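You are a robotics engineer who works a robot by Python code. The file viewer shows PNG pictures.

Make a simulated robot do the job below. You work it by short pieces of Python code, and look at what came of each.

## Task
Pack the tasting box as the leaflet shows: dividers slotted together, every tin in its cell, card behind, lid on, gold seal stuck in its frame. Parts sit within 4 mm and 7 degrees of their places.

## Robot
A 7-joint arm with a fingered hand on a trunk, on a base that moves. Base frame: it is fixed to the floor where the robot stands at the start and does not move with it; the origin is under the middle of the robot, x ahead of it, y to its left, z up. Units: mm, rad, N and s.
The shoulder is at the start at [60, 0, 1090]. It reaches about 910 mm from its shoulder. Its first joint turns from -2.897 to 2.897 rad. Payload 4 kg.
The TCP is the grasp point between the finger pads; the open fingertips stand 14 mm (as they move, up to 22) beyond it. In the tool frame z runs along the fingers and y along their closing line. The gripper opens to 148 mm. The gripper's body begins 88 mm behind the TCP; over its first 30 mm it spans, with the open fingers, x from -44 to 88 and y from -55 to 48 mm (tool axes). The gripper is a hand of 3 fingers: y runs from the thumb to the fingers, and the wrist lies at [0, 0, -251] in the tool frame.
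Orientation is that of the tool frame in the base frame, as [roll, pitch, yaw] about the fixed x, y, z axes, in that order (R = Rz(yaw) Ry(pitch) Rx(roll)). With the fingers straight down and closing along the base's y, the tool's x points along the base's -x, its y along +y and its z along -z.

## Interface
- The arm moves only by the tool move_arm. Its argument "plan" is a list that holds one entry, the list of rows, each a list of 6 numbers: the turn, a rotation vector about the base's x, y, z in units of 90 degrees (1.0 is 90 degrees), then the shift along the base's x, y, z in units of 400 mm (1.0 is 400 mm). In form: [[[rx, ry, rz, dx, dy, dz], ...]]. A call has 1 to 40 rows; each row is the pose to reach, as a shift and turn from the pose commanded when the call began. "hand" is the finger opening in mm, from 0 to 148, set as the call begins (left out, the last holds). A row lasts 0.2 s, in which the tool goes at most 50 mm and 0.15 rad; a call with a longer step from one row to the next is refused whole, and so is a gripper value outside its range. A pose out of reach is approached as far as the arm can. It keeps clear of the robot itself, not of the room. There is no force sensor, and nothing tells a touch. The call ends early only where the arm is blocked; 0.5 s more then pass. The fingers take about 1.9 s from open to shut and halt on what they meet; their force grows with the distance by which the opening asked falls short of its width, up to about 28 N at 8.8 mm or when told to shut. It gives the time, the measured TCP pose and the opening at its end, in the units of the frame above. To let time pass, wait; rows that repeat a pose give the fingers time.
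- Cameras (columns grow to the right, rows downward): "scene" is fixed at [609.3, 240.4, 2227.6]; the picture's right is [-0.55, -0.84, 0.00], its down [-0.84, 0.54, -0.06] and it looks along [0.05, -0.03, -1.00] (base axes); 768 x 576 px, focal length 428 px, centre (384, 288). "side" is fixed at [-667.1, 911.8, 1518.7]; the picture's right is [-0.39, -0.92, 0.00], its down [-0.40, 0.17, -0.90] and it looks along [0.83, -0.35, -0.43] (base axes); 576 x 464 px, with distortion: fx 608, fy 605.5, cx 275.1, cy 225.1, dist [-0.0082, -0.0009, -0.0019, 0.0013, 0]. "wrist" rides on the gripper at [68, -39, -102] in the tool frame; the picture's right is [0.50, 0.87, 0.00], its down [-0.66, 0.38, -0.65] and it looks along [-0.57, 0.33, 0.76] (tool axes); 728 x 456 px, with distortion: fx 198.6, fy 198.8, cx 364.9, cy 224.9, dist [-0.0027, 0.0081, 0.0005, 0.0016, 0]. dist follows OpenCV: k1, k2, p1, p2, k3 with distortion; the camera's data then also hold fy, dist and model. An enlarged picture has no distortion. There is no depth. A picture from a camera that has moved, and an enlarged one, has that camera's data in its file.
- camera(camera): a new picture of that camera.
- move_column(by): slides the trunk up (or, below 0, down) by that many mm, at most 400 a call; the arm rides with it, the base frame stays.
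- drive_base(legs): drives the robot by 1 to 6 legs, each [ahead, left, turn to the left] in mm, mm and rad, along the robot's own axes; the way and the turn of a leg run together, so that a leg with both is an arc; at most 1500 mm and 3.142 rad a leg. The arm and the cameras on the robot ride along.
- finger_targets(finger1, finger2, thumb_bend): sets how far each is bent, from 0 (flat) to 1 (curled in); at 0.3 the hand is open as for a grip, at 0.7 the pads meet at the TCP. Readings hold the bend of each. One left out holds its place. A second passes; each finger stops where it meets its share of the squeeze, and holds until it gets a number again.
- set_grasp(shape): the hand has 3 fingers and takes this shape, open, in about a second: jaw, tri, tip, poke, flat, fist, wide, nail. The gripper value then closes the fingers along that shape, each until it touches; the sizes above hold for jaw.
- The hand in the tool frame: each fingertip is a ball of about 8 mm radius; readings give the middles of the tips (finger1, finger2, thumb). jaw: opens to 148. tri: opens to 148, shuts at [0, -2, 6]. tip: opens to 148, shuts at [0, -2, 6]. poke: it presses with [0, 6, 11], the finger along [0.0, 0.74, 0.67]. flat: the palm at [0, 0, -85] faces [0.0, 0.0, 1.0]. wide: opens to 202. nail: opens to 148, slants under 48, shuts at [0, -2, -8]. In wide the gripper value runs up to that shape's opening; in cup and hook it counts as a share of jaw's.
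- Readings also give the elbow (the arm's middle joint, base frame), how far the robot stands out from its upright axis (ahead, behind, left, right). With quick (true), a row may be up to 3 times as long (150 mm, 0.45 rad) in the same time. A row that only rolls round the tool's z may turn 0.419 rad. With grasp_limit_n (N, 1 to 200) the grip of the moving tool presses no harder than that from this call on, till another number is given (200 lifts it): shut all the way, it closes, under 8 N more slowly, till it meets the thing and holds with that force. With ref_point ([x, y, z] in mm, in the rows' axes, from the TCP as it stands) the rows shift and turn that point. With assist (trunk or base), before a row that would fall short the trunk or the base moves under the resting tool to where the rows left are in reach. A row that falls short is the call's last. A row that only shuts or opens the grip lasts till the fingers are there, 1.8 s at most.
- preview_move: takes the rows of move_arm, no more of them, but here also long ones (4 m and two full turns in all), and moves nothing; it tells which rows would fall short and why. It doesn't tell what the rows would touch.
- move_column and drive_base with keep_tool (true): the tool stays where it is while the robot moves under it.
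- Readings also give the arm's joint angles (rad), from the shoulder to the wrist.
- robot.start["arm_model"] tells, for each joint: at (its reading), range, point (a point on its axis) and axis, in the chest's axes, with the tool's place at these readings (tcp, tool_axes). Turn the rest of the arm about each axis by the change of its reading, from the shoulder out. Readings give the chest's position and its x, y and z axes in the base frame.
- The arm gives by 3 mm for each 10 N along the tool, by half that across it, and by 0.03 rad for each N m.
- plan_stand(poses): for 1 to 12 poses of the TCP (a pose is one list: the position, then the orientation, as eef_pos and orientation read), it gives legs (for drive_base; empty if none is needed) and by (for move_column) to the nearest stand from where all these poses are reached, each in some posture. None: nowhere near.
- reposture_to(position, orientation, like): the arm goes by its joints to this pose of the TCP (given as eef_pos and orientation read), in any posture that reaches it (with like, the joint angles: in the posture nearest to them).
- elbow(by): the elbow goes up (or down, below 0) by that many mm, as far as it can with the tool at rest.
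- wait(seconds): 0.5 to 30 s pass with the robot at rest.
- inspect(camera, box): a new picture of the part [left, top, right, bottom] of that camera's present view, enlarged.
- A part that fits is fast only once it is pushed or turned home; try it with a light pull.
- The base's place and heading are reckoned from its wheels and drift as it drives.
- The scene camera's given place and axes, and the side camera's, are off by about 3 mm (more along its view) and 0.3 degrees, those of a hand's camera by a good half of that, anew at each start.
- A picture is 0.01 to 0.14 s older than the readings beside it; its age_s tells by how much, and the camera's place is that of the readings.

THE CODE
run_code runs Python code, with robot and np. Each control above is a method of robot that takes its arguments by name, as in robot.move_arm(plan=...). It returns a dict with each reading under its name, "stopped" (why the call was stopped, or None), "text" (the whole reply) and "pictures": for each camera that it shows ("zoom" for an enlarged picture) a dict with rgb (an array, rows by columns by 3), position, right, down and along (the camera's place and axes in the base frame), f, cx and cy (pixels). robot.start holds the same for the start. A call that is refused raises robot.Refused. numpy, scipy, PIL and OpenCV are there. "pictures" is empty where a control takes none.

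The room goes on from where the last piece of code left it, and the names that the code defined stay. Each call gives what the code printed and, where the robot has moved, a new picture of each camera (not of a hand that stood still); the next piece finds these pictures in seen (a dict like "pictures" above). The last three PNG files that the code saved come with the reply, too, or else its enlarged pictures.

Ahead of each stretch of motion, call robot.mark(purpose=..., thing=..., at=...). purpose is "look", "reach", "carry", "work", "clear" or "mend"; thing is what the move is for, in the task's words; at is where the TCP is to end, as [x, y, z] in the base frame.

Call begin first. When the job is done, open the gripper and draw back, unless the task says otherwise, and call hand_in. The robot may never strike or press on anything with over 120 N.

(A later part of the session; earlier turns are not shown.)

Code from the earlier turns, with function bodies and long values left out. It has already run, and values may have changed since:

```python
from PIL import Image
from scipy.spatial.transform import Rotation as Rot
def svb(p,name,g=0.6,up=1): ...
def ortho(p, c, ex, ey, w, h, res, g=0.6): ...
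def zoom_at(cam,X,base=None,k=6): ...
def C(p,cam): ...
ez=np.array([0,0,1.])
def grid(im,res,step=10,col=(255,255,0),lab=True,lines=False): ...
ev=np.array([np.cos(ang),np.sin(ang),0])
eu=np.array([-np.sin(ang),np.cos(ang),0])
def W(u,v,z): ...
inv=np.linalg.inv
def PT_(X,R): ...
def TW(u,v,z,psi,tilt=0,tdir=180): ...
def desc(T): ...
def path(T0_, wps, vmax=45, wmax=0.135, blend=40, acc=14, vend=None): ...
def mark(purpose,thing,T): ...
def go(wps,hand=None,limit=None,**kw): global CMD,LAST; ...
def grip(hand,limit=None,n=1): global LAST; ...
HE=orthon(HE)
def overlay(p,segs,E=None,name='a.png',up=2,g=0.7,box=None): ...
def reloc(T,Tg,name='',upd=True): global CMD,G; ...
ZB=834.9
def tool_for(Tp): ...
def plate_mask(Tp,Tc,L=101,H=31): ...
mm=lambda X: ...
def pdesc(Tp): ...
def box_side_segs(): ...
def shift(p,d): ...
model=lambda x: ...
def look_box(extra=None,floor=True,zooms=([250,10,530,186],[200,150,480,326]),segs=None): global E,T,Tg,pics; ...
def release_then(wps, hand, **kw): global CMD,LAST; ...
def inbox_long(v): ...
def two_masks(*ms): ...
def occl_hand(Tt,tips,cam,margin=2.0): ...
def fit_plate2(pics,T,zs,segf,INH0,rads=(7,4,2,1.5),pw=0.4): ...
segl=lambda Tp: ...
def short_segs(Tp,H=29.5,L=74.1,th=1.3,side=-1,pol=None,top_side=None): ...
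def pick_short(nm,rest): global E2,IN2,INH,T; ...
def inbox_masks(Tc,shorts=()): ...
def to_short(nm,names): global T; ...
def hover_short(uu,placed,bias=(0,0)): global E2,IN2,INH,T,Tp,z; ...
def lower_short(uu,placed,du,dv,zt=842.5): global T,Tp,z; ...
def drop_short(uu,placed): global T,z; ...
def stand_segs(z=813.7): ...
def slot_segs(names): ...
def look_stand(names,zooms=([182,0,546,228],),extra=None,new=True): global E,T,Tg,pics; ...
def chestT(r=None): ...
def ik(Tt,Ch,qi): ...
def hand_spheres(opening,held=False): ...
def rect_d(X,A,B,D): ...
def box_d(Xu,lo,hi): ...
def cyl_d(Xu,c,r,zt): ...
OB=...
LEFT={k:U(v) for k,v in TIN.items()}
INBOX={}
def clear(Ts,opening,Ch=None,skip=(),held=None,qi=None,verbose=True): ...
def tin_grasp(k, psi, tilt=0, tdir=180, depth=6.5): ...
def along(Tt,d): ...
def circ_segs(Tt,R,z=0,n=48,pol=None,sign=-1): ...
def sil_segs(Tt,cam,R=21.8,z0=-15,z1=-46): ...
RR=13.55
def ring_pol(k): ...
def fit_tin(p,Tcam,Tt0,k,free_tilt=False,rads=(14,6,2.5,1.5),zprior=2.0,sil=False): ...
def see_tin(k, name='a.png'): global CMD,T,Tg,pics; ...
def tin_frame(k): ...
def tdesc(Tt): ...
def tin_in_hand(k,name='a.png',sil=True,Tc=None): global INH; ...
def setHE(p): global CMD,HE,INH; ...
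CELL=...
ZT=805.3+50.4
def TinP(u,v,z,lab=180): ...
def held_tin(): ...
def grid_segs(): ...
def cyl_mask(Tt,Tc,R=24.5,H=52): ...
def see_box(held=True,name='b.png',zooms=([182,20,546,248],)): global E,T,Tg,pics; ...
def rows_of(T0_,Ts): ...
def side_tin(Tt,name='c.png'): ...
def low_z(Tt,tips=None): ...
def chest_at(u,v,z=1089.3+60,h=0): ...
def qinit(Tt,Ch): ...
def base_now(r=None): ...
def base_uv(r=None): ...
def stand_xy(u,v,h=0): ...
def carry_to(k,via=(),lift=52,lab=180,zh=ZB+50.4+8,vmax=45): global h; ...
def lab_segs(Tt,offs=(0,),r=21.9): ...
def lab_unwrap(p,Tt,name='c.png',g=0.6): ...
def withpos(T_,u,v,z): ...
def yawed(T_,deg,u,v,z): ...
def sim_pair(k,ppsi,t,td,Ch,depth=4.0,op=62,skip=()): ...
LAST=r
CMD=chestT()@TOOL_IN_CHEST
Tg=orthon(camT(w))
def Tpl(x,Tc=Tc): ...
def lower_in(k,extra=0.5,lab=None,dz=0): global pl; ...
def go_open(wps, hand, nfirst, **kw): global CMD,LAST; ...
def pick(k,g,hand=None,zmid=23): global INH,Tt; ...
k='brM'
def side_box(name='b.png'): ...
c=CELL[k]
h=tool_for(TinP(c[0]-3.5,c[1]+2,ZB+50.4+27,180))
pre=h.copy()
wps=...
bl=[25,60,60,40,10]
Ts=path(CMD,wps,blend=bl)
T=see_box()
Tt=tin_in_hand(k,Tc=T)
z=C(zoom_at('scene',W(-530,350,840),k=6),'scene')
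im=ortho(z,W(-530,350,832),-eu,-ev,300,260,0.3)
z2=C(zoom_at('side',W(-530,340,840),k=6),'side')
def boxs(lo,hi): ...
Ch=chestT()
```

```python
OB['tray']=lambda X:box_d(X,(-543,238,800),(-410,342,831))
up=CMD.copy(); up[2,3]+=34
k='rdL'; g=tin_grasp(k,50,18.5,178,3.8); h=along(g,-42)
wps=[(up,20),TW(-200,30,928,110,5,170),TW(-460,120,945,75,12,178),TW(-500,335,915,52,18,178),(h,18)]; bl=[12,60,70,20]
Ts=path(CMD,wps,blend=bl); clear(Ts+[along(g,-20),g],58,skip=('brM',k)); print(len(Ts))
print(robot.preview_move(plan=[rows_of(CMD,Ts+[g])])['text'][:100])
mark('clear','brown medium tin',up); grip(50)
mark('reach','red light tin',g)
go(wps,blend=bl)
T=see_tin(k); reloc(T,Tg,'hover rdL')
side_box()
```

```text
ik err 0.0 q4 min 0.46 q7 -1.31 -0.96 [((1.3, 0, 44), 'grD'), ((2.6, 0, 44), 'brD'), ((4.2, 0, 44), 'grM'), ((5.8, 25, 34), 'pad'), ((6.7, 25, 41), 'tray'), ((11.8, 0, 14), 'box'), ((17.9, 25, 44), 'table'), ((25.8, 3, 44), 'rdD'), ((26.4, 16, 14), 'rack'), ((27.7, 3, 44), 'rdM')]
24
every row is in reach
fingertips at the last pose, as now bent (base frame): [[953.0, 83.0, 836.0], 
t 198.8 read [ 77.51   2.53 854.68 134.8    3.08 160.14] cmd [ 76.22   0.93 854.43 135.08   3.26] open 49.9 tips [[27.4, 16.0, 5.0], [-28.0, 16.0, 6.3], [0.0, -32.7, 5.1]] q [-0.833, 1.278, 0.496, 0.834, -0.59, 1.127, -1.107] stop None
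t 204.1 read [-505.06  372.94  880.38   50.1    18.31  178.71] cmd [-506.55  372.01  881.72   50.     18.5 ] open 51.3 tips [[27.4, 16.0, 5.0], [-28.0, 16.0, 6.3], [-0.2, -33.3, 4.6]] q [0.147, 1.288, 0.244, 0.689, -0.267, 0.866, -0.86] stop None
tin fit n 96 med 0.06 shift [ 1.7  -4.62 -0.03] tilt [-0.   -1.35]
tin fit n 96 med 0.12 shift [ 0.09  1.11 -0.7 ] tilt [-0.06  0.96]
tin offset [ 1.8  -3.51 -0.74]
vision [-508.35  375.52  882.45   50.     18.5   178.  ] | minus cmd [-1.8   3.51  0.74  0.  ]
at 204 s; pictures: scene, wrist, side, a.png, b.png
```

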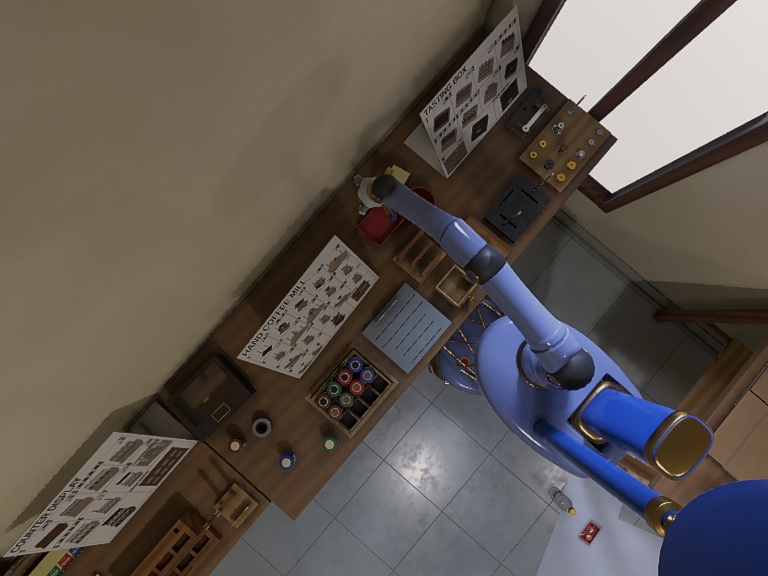

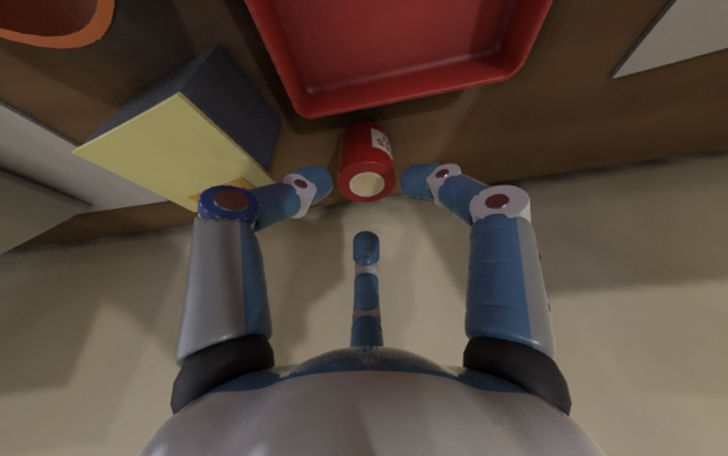

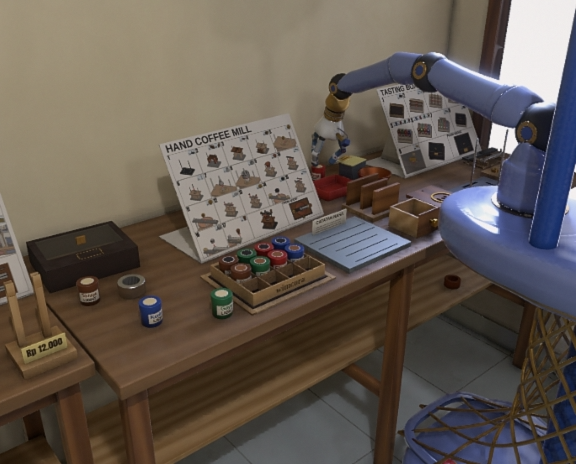

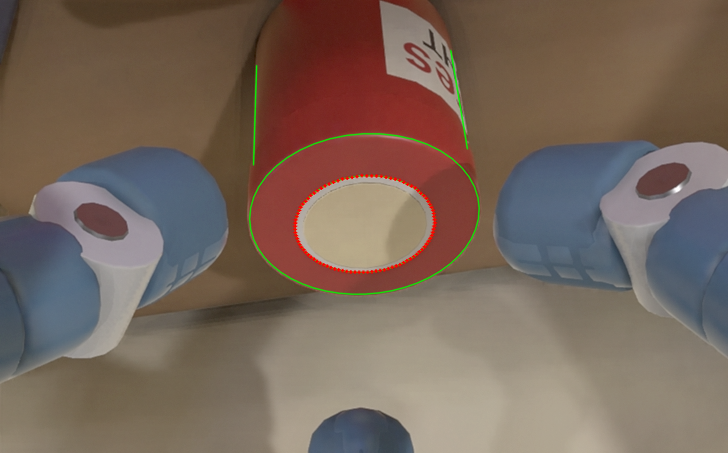

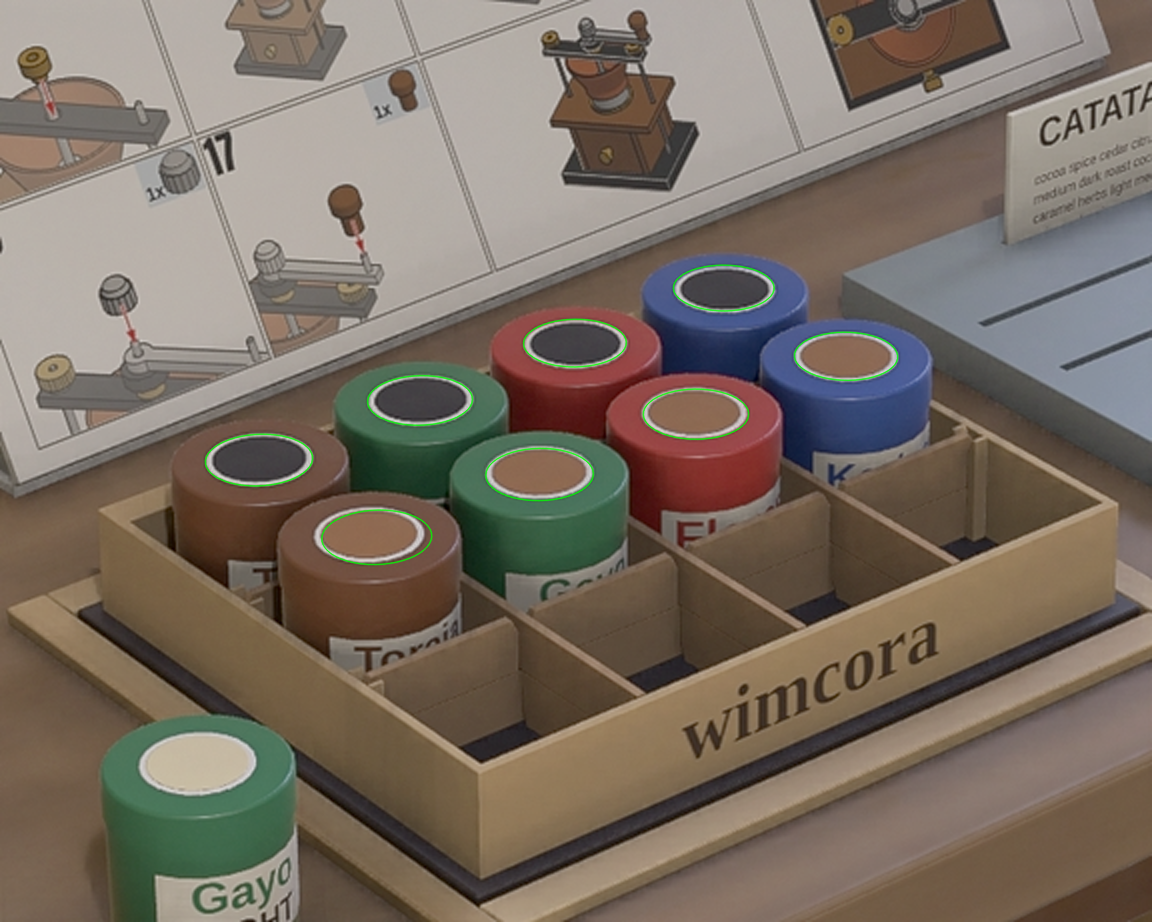

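```python
g=tin_grasp(k,50,17.3,178,4.0); mid=g.copy(); mid[:3,3]+=[0,0,24]-3*ev
clear([mid,g],60,skip=(k,))
print(robot.preview_move(plan=[rows_of(CMD,[mid,g])])['text'][:60])
go([(mid,14),(g,14)],blend=8,hand=60)
INH=inv(CMD)@tin_frame(k)
z2=C(zoom_at('side',W(-520,370,850),k=6),'side'); svb(z2,'b.png',0.7,2)
Tt=tin_in_hand(k)
```

```text
ik err 0.0 q4 min 0.36 q7 -0.95 -0.94 [((6.3, 1, 34), 'pad'), ((6.7, 1, 41), 'tray'), ((18.7, 1, 44), 'table')]
every row is in reach
fingertips at the last pose, as now be
t 205.4 read [-509.38  386.37  844.51   49.83   17.3   178.6 ] cmd [-507.02  385.44  842.41   50.     17.3 ] open 61.4 tips [[32.6, 19.8, 5.0], [-33.0, 19.1, 6.0], [0.2, -38.1, 5.4]] q [0.106, 1.504, 0.251, 0.353, -0.258, 0.995, -0.901] stop None
tin fit n 96 med 0.08 shift [ 0.83 -1.28 -0.43] tilt [-0.53  0.06]
tin fit n 96 med 0.12 shift [ 0.05  1.16 -0.52] tilt [-0.12  0.35]
tin now [-506.2   386.96  849.48    0.33   -0.17   98.  ] in hand [-2.24  2.86 -6.31] axis [-0.23  0.19 -0.96]
at 205 s; pictures: scene, wrist, side, b.png, a.png
```

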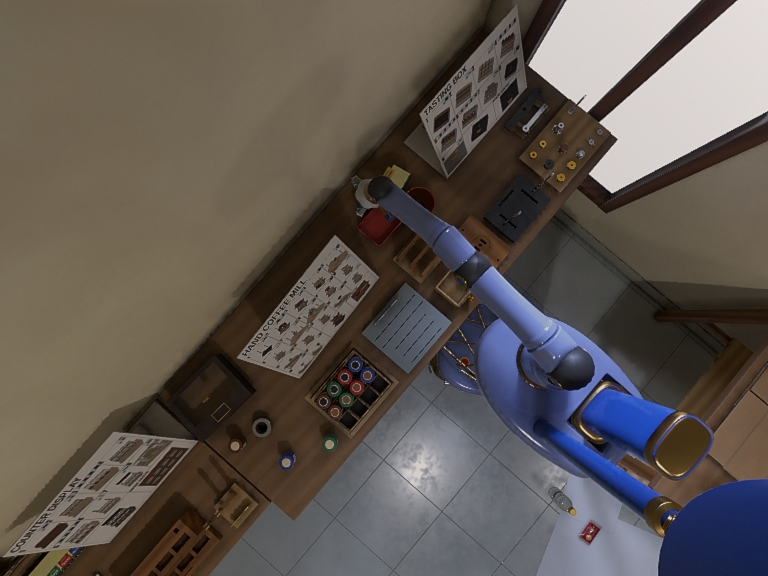

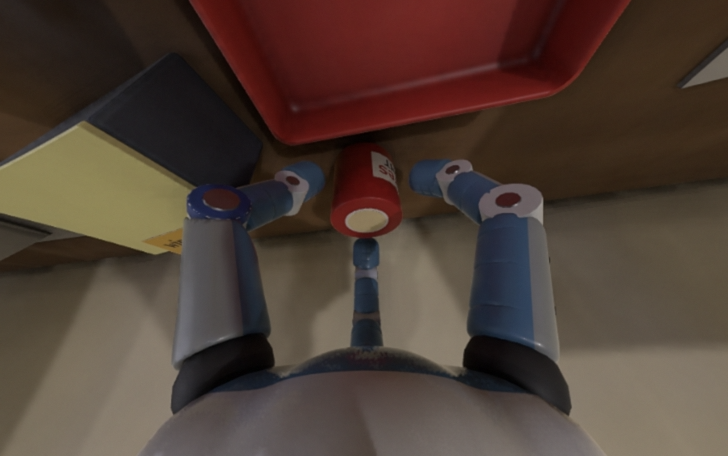

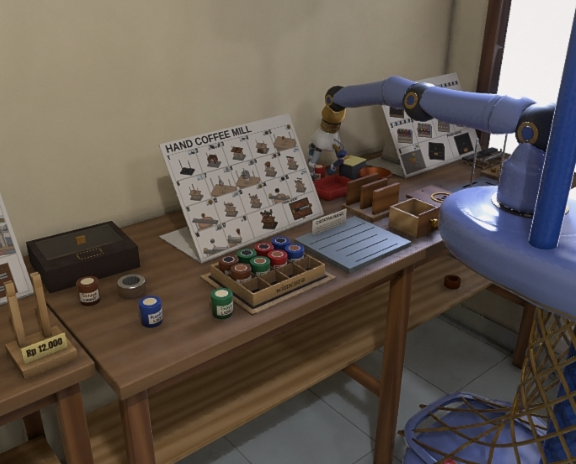

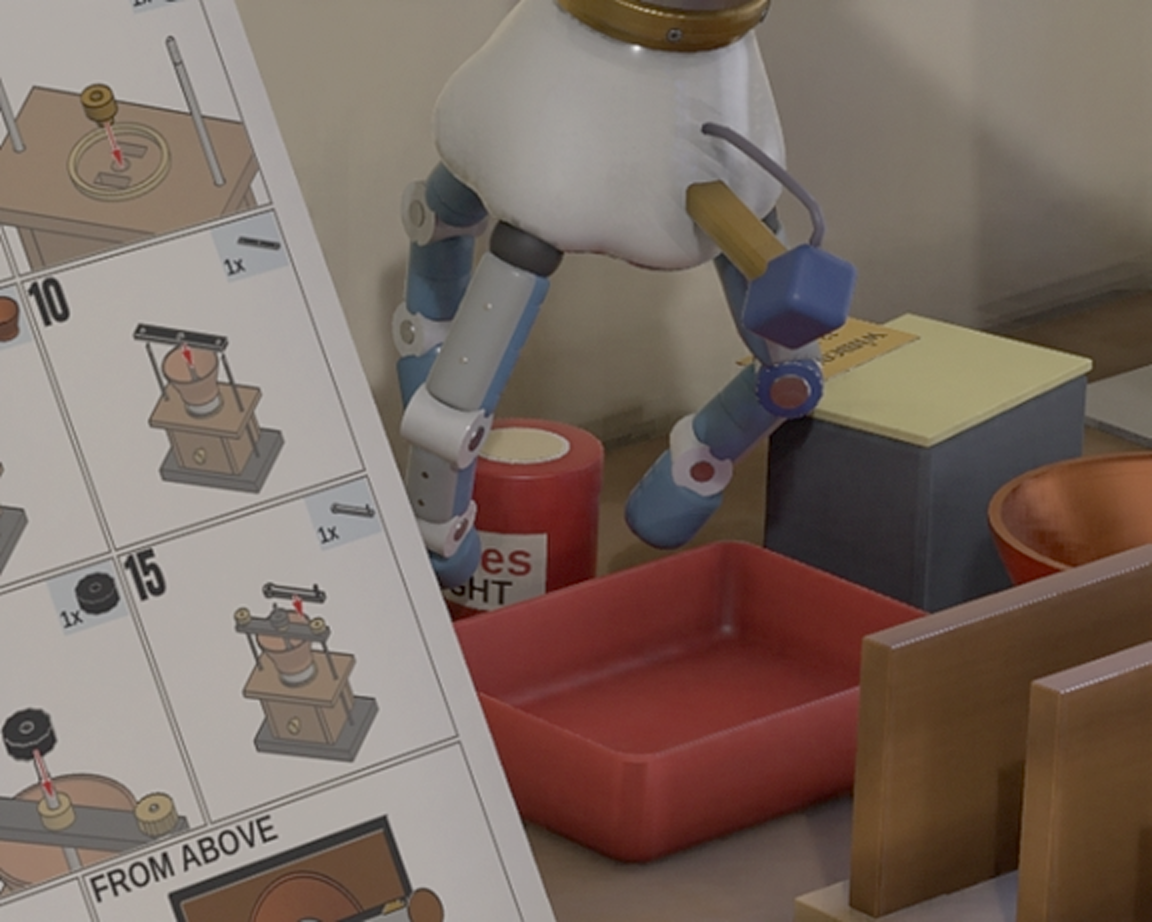

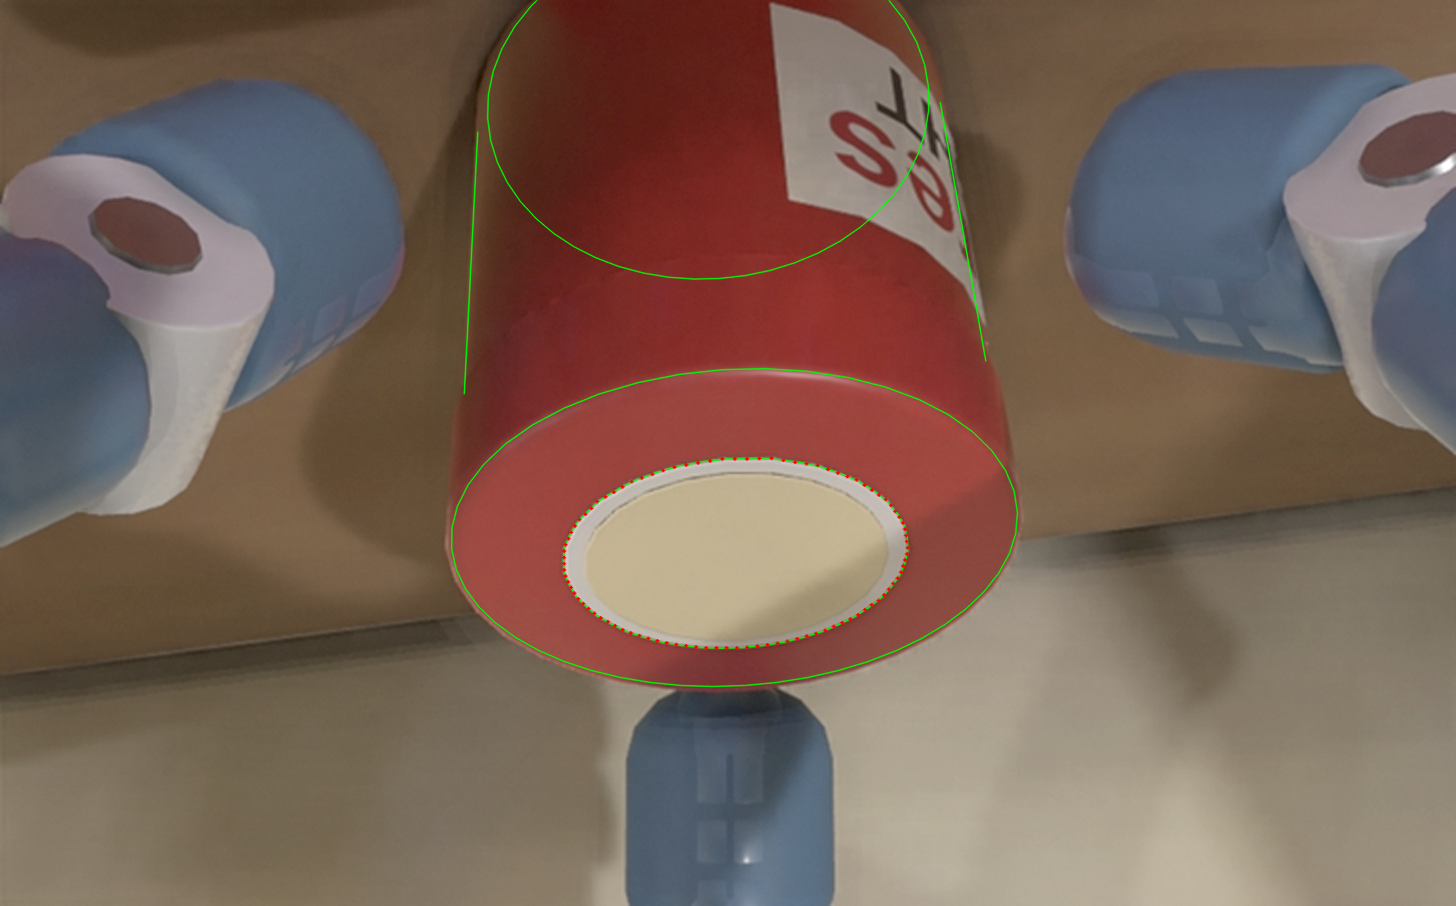

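```python
grip(30,limit=14)
Tt=tin_in_hand(k)
print([(np.array(t_)-INH[:3,3])@(-INH[:3,2]) for t_ in LAST['fingertips']])
```

```text
t 206.5 read [-509.57  385.49  842.31   49.83   17.3   178.6 ] cmd [-507.02  385.44  842.41   50.     17.3 ] open 44.7 tips [[24.8, 13.8, 6.0], [-24.4, 13.6, 5.8], [-0.5, -28.2, 4.8]] q [0.106, 1.504, 0.25, 0.354, -0.258, 0.991, -0.901] stop None
tin fit n 96 med 0.06 shift [ 1.03 -2.4   2.1 ] tilt [-3.77  0.78]
tin fit n 96 med 0.12 shift [ 0.11  0.73 -0.27] tilt [-3.02  0.65]
tin now [-505.06  385.28  851.31    0.55   -3.25   97.98] in hand [-0.71  3.04 -8.57] axis [-0.19  0.16 -0.97]
[np.float64(17.217133693096052), np.float64(7.88291676622204), np.float64(17.862037550298993)]
at 207 s; pictures: scene, wrist, side, a.png
```

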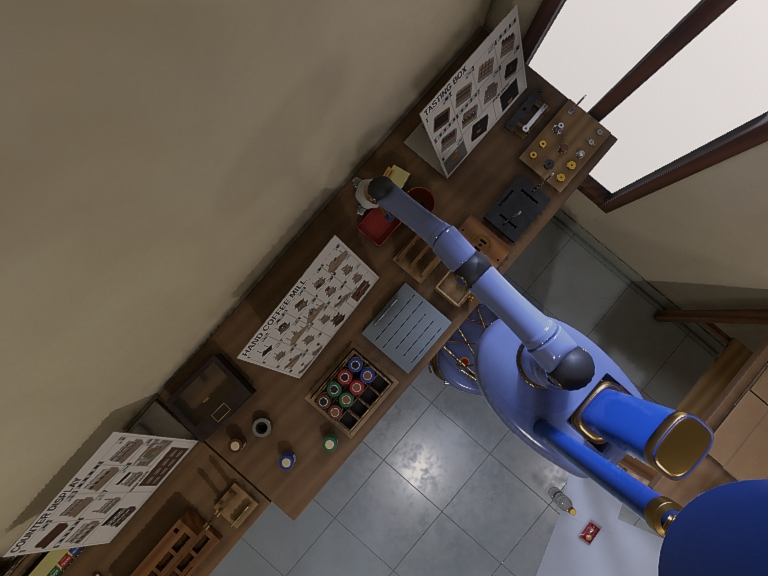

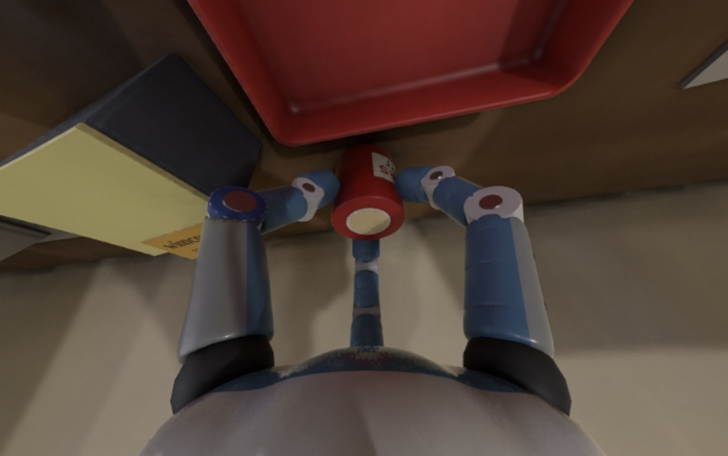

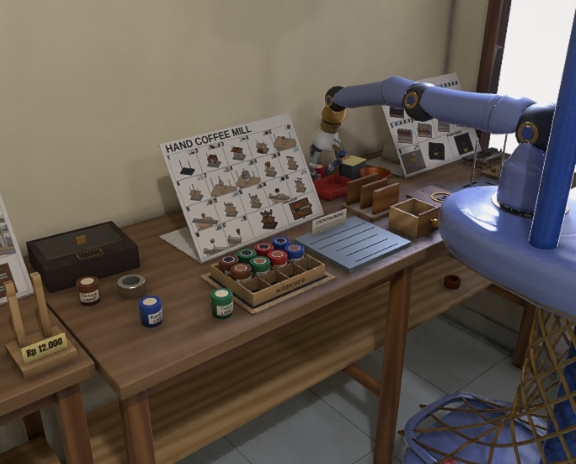

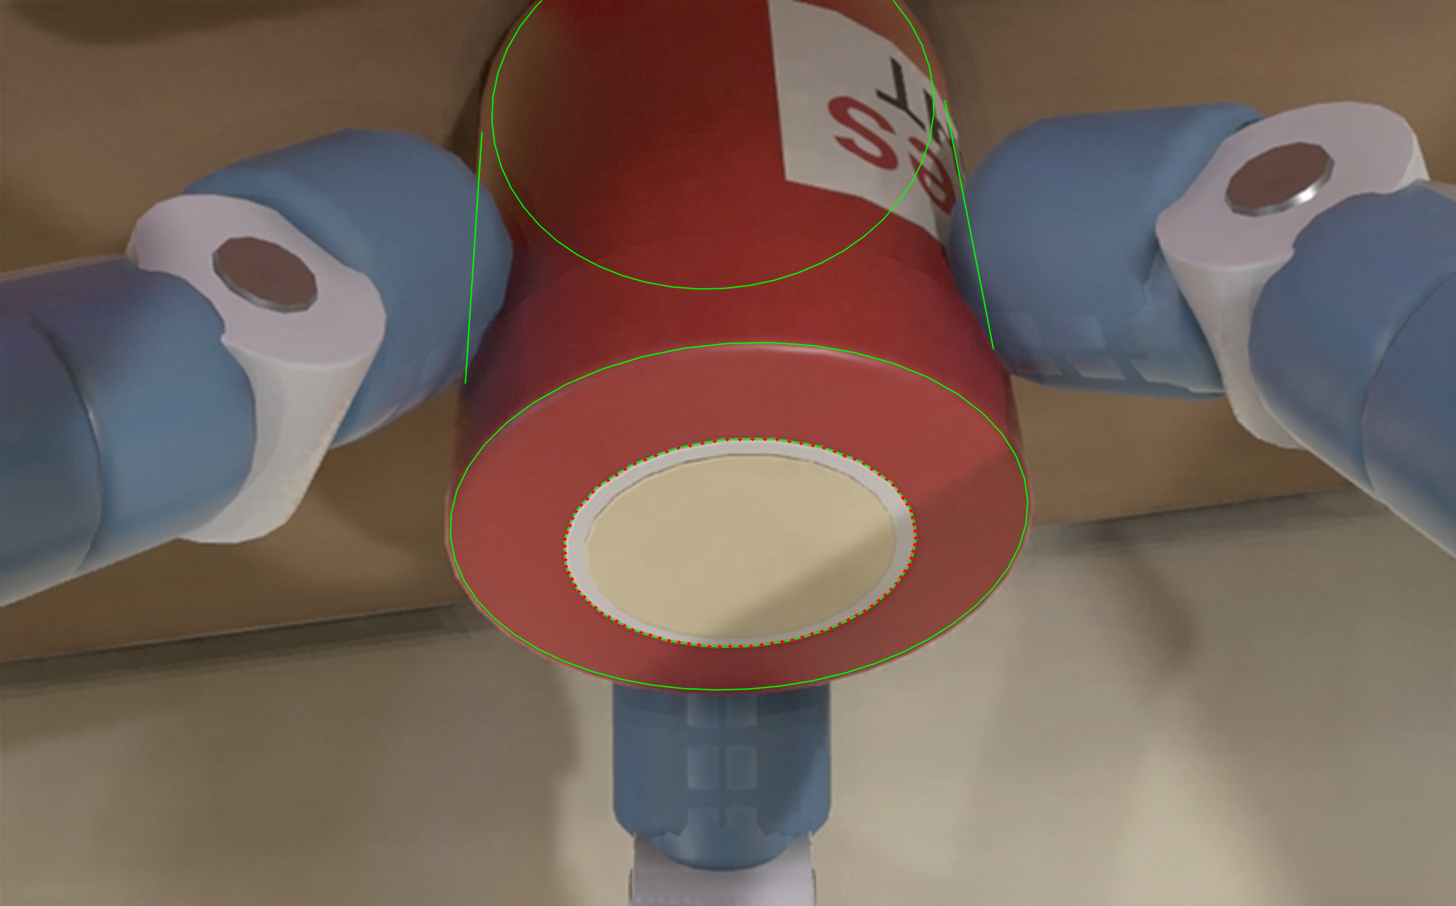

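```python
LEFT.pop(k,None); c=CELL[k]; h=tool_for(TinP(c[0]-2,c[1]+2,ZB+50.4+27,179)); pre=h.copy(); pre[2,3]=918
wps=[(withpos(CMD,-506,378,890),22),yawed(CMD,3,-495,290,940),yawed(CMD,25,-450,90,955),yawed(CMD,70,-130,-40,932),pre,(h,16)]
bl=[18,50,70,40,10]
Ts=path(CMD,wps,blend=bl); clear(Ts,44,held=held_tin()); print(desc(h),len(Ts))
mark('carry','red light tin',tool_for(TinP(*CELL[k],ZT)))
go(wps,blend=bl)
T=see_box(); Tt=tin_in_hand(k,Tc=T)
```

```text
ik err 0.0 q4 min 0.45 q7 -1.86 -0.94 [((9.2, 21, 83), 'rdM'), ((9.6, 0, 81), 'table'), ((12.7, 0, 36), 'pad'), ((15.6, 0, 43), 'tray'), ((19.7, 7, 81), 'rack'), ((25.3, 21, 79), 'box'), ((26.2, 21, 82), 'blM'), ((28.9, 21, 84), 'grM')]
[-27.84 -47.   903.38 130.92  14.04 -99.27] 22
t 211.5 read [-29.98 -48.6  904.11 130.86  13.9  -99.49] cmd [-27.84 -47.   903.38 130.92  14.04] open 44.6 tips [[24.8, 13.8, 6.0], [-23.4, 13.1, 5.3], [-0.5, -28.2, 4.8]] q [-0.524, 0.766, 0.524, 1.806, -0.52, 0.476, -0.972] stop None
edgefit n [191, 177] med 0.198
tool [ -28.2   -51.25  902.08  130.94   14.5  -100.61] minus cmd [-0.36 -4.24 -1.3   0.02]
tin fit n 96 med 0.07 shift [-1.02  0.09  0.27] tilt [-2.96  0.04]
tin fit n 96 med 0.13 shift [ 0.75  0.01 -0.32] tilt [-1.89  0.13]
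tin now [-27.89 -53.01 910.94  -2.28  -0.58 178.97] in hand [-0.61  2.77 -8.58] axis [-0.16  0.13 -0.98]
at 211 s; pictures: scene, wrist, side, b.png, a.png
```

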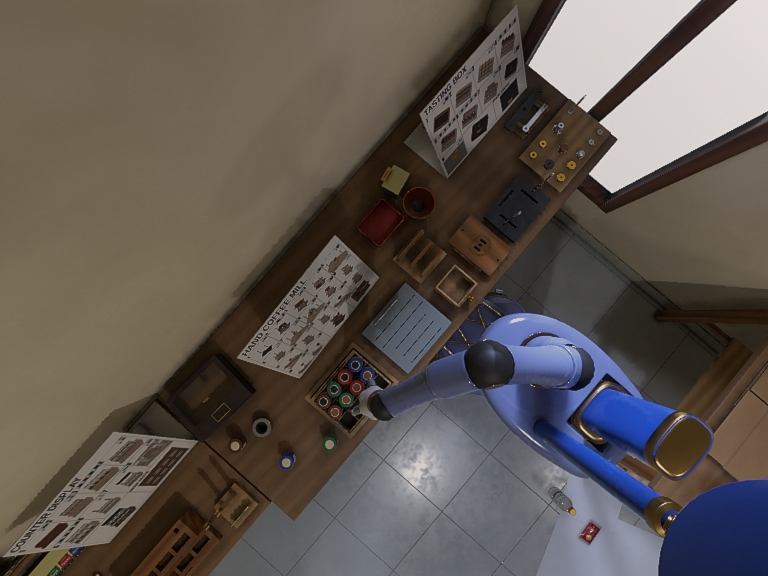

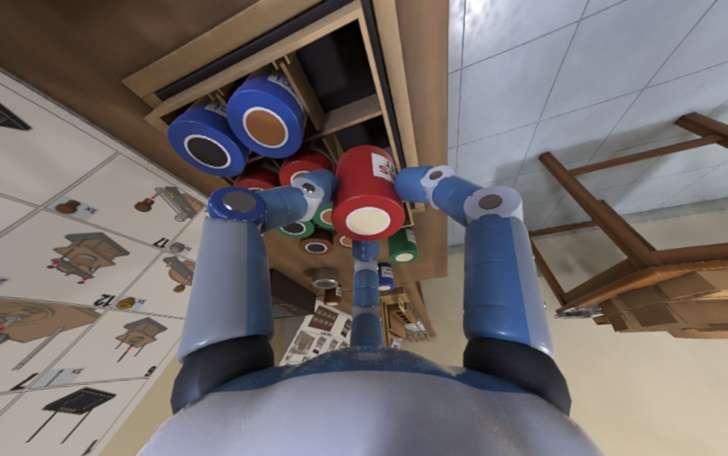

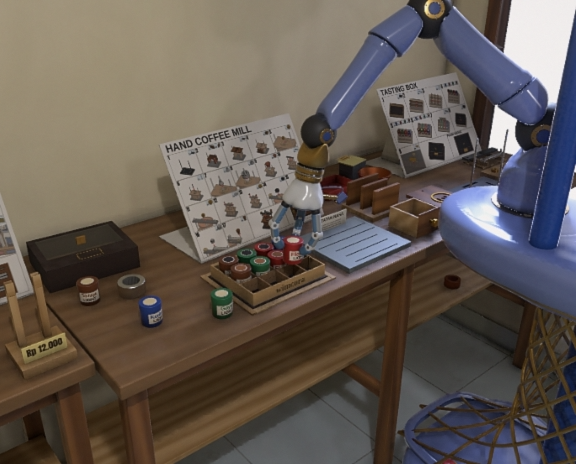

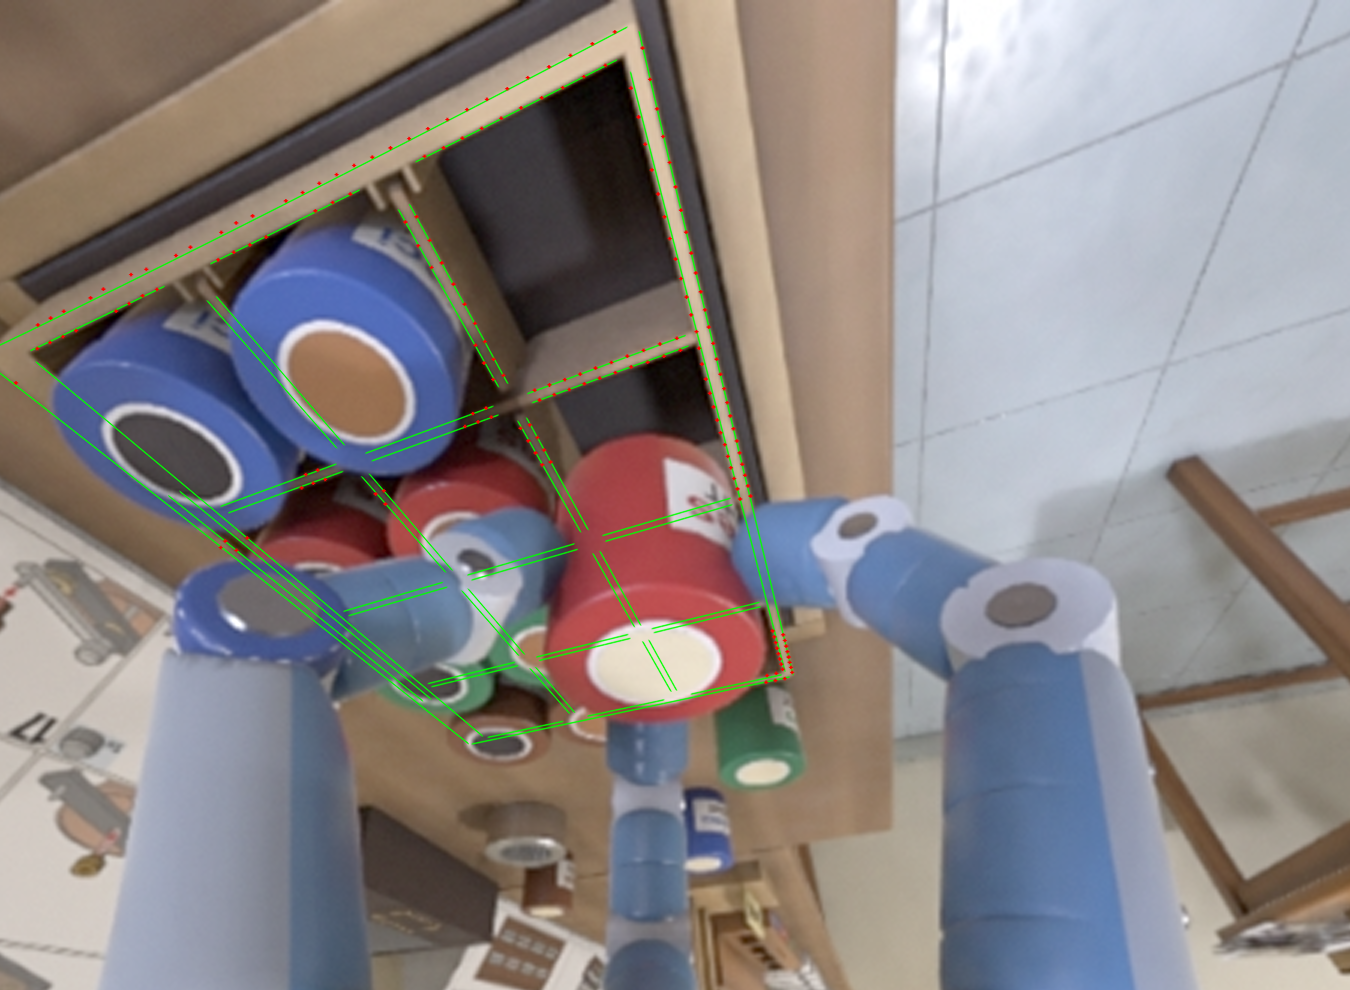

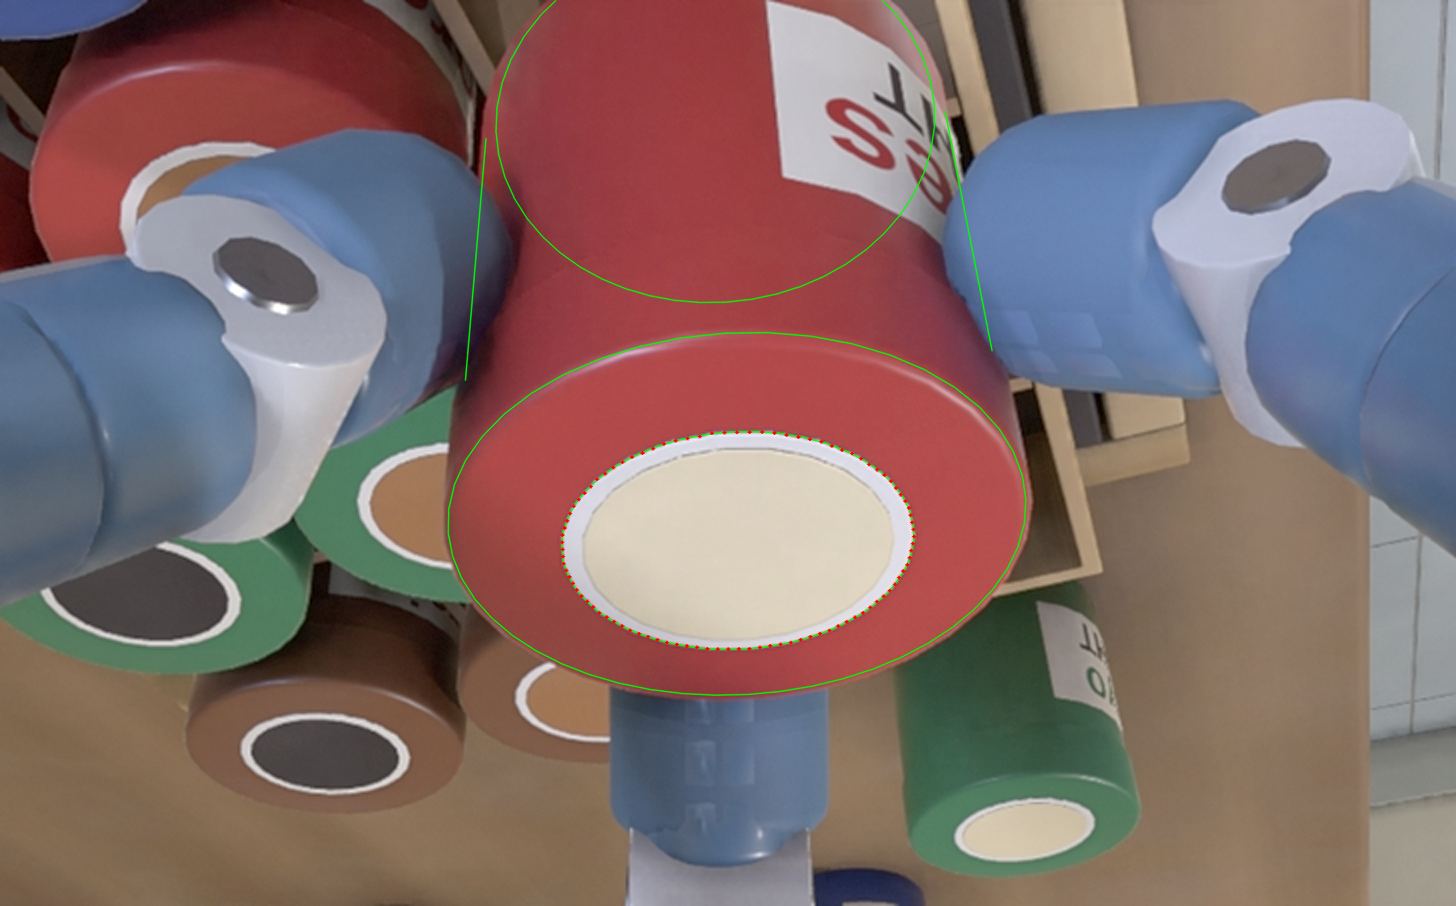

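```python
z=side_tin(Tt)
reloc(T,Tg,'over cell rdL')
c=CELL[k]
for lab in (179,176):
  for dz in (0,2,4):
    pl=tool_for(TinP(c[0],c[1],ZT,lab)); lift=ZB+11.5-low_z(pl).min()+dz; pl[2,3]+=lift; print(lab,round(lift,1),end=' '); clear([pl],45); print('      open 52',end=' '); clear([pl],52)
```

```text
vision [ -28.2   -51.25  902.08  130.94   14.5  -100.61] | minus cmd [-0.36 -4.24 -1.3   0.02]
179 7.9 ik err 0.0 q4 min 1.75 q7 -1.39 -1.39 [((-1.6, 0, 39), 'blM'), ((-1.2, 0, 44), 'box'), ((2.4, 0, 44), 'rdM'), ((8.1, 0, 27), 'grM')]
      open 52 ik err 0.0 q4 min 1.75 q7 -1.39 -1.39 [((-4.3, 0, 39), 'blM'), ((-1.6, 0, 44), 'box'), ((2.4, 0, 44), 'rdM'), ((6.9, 0, 27), 'grM')]
179 9.9 ik err 0.0 q4 min 1.75 q7 -1.4 -1.4 [((-0.9, 0, 39), 'blM'), ((0.8, 0, 44), 'box'), ((2.4, 0, 44), 'rdM'), ((9.1, 0, 27), 'grM')]
      open 52 ik err 0.0 q4 min 1.75 q7 -1.4 -1.4 [((-3.3, 0, 39), 'blM'), ((0.4, 0, 44), 'box'), ((2.4, 0, 44), 'rdM'), ((7.6, 0, 28), 'grM')]
179 11.9 ik err 0.0 q4 min 1.75 q7 -1.4 -1.4 [((0.2, 0, 39), 'blM'), ((2.4, 0, 44), 'rdM'), ((2.8, 0, 44), 'box'), ((10.1, 0, 28), 'grM')]
      open 52 ik err 0.0 q4 min 1.75 q7 -1.4 -1.4 [((-2.3, 0, 41), 'blM'), ((2.4, 0, 44), 'box'), ((2.4, 0, 44), 'rdM'), ((8.4, 0, 28), 'grM')]
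176 7.9 ik err 0.0 q4 min 1.76 q7 -1.32 -1.32 [((-1.2, 0, 39), 'blM'), ((-1.2, 0, 44), 'box'), ((4.0, 0, 44), 'rdM'), ((7.0, 0, 27), 'grM')]
      open 52 ik err 0.0 q4 min 1.76 q7 -1.32 -1.32 [((-3.8, 0, 39), 'blM'), ((-1.6, 0, 44), 'box'), ((4.2, 0, 44), 'rdM'), ((5.6, 0, 27), 'grM')]
176 9.9 ik err 0.0 q4 min 1.76 q7 -1.32 -1.32 [((-0.4, 0, 39), 'blM'), ((0.8, 0, 44), 'box'), ((4.0, 0, 44), 'rdM'), ((8.0, 0, 27), 'grM')]
      open 52 ik err 0.0 q4 min 1.76 q7 -1.32 -1.32 [((-2.9, 0, 39), 'blM'), ((0.4, 0, 44), 'box'), ((4.2, 0, 44), 'rdM'), ((6.4, 0, 28), 'grM')]
176 11.9 ik err 0.0 q4 min 1.76 q7 -1.32 -1.32 [((0.6, 0, 39), 'blM'), ((2.8, 0, 44), 'box'), ((4.0, 0, 44), 'rdM'), ((9.1, 0, 28), 'grM')]
      open 52 ik err 0.0 q4 min 1.76 q7 -1.32 -1.32 [((-1.9, 0, 41), 'blM'), ((2.4, 0, 44), 'box'), ((4.2, 0, 44), 'rdM'), ((7.3, 0, 28), 'grM')]
at 211 s; pictures: c.png
```

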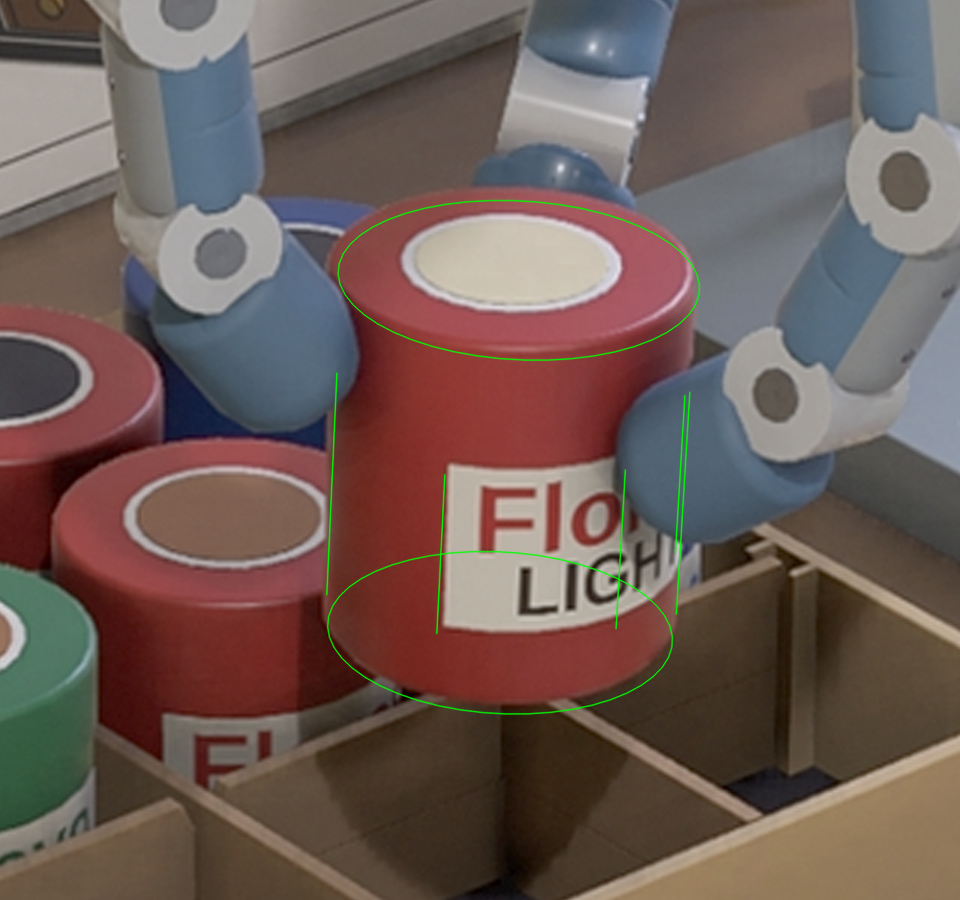

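```python
def tilt_about(T_,deg,az,P):
    d=np.cos(np.radians(az))*ev+np.sin(np.radians(az))*eu; R=Rot.from_rotvec(np.cross(ez,d)*np.radians(deg)).as_matrix()
    return PT_(P+R@(T_[:3,3]-P),R@T_[:3,:3])
Tp=TinP(c[0]+0.0,c[1]-0.7,ZT,177.5); Tp=tilt_about(Tp,2.0,120,Tp[:3,3]-[0,0,38])
pl=tool_for(Tp); lift=ZB+11.5-low_z(pl).min()+1.2; pl[2,3]+=lift; print(lift); clear([pl],45); clear([pl],51)
mid=pl.copy(); mid[2,3]=CMD[2,3]-13
go([(mid,10),(pl,10)],blend=4)
T=see_box(); Tt=tin_in_hand(k,Tc=T); print(low_z(T@inv(HE)))
z=side_tin(Tt)
```

```text
9.17465966306288
ik err 0.0 q4 min 1.74 q7 -1.28 -1.28 [((1.1, 0, 39), 'blM'), ((1.1, 0, 44), 'box'), ((3.7, 0, 44), 'rdM'), ((8.5, 0, 27), 'grM')]
ik err 0.0 q4 min 1.74 q7 -1.28 -1.28 [((-1.0, 0, 39), 'blM'), ((0.8, 0, 44), 'box'), ((3.6, 0, 44), 'rdM'), ((7.4, 0, 27), 'grM')]
t 213.3 read [ -24.31  -49.78  855.06  129.3    10.3  -107.36] cmd [-25.03 -50.35 856.05 129.58  10.73] open 43.8 tips [[24.8, 13.8, 6.0], [-23.4, 13.1, 5.3], [-0.5, -28.2, 4.8]] q [-0.637, 0.869, 0.421, 1.733, -0.567, 0.478, -0.885] stop None
edgefit n [197, 133] med 0.386
tool [ -24.43  -48.2   855.78  129.36   10.45 -101.42] minus cmd [ 0.59  2.16 -0.27 -0.22]
tin fit n 96 med 0.05 shift [-0.69 -0.04  0.56] tilt [-0.03  0.01]
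tin fit n 96 med 0.13 shift [ 1.    0.12 -0.61] tilt [ 0.53 -0.22]
tin now [-23.15 -49.71 864.57   2.18   0.59 177.41] in hand [-0.87  2.95 -8.47] axis [-0.17  0.14 -0.98]
[847.97 855.35 847.89]
at 213 s; pictures: scene, wrist, side, b.png, a.png, c.png
```

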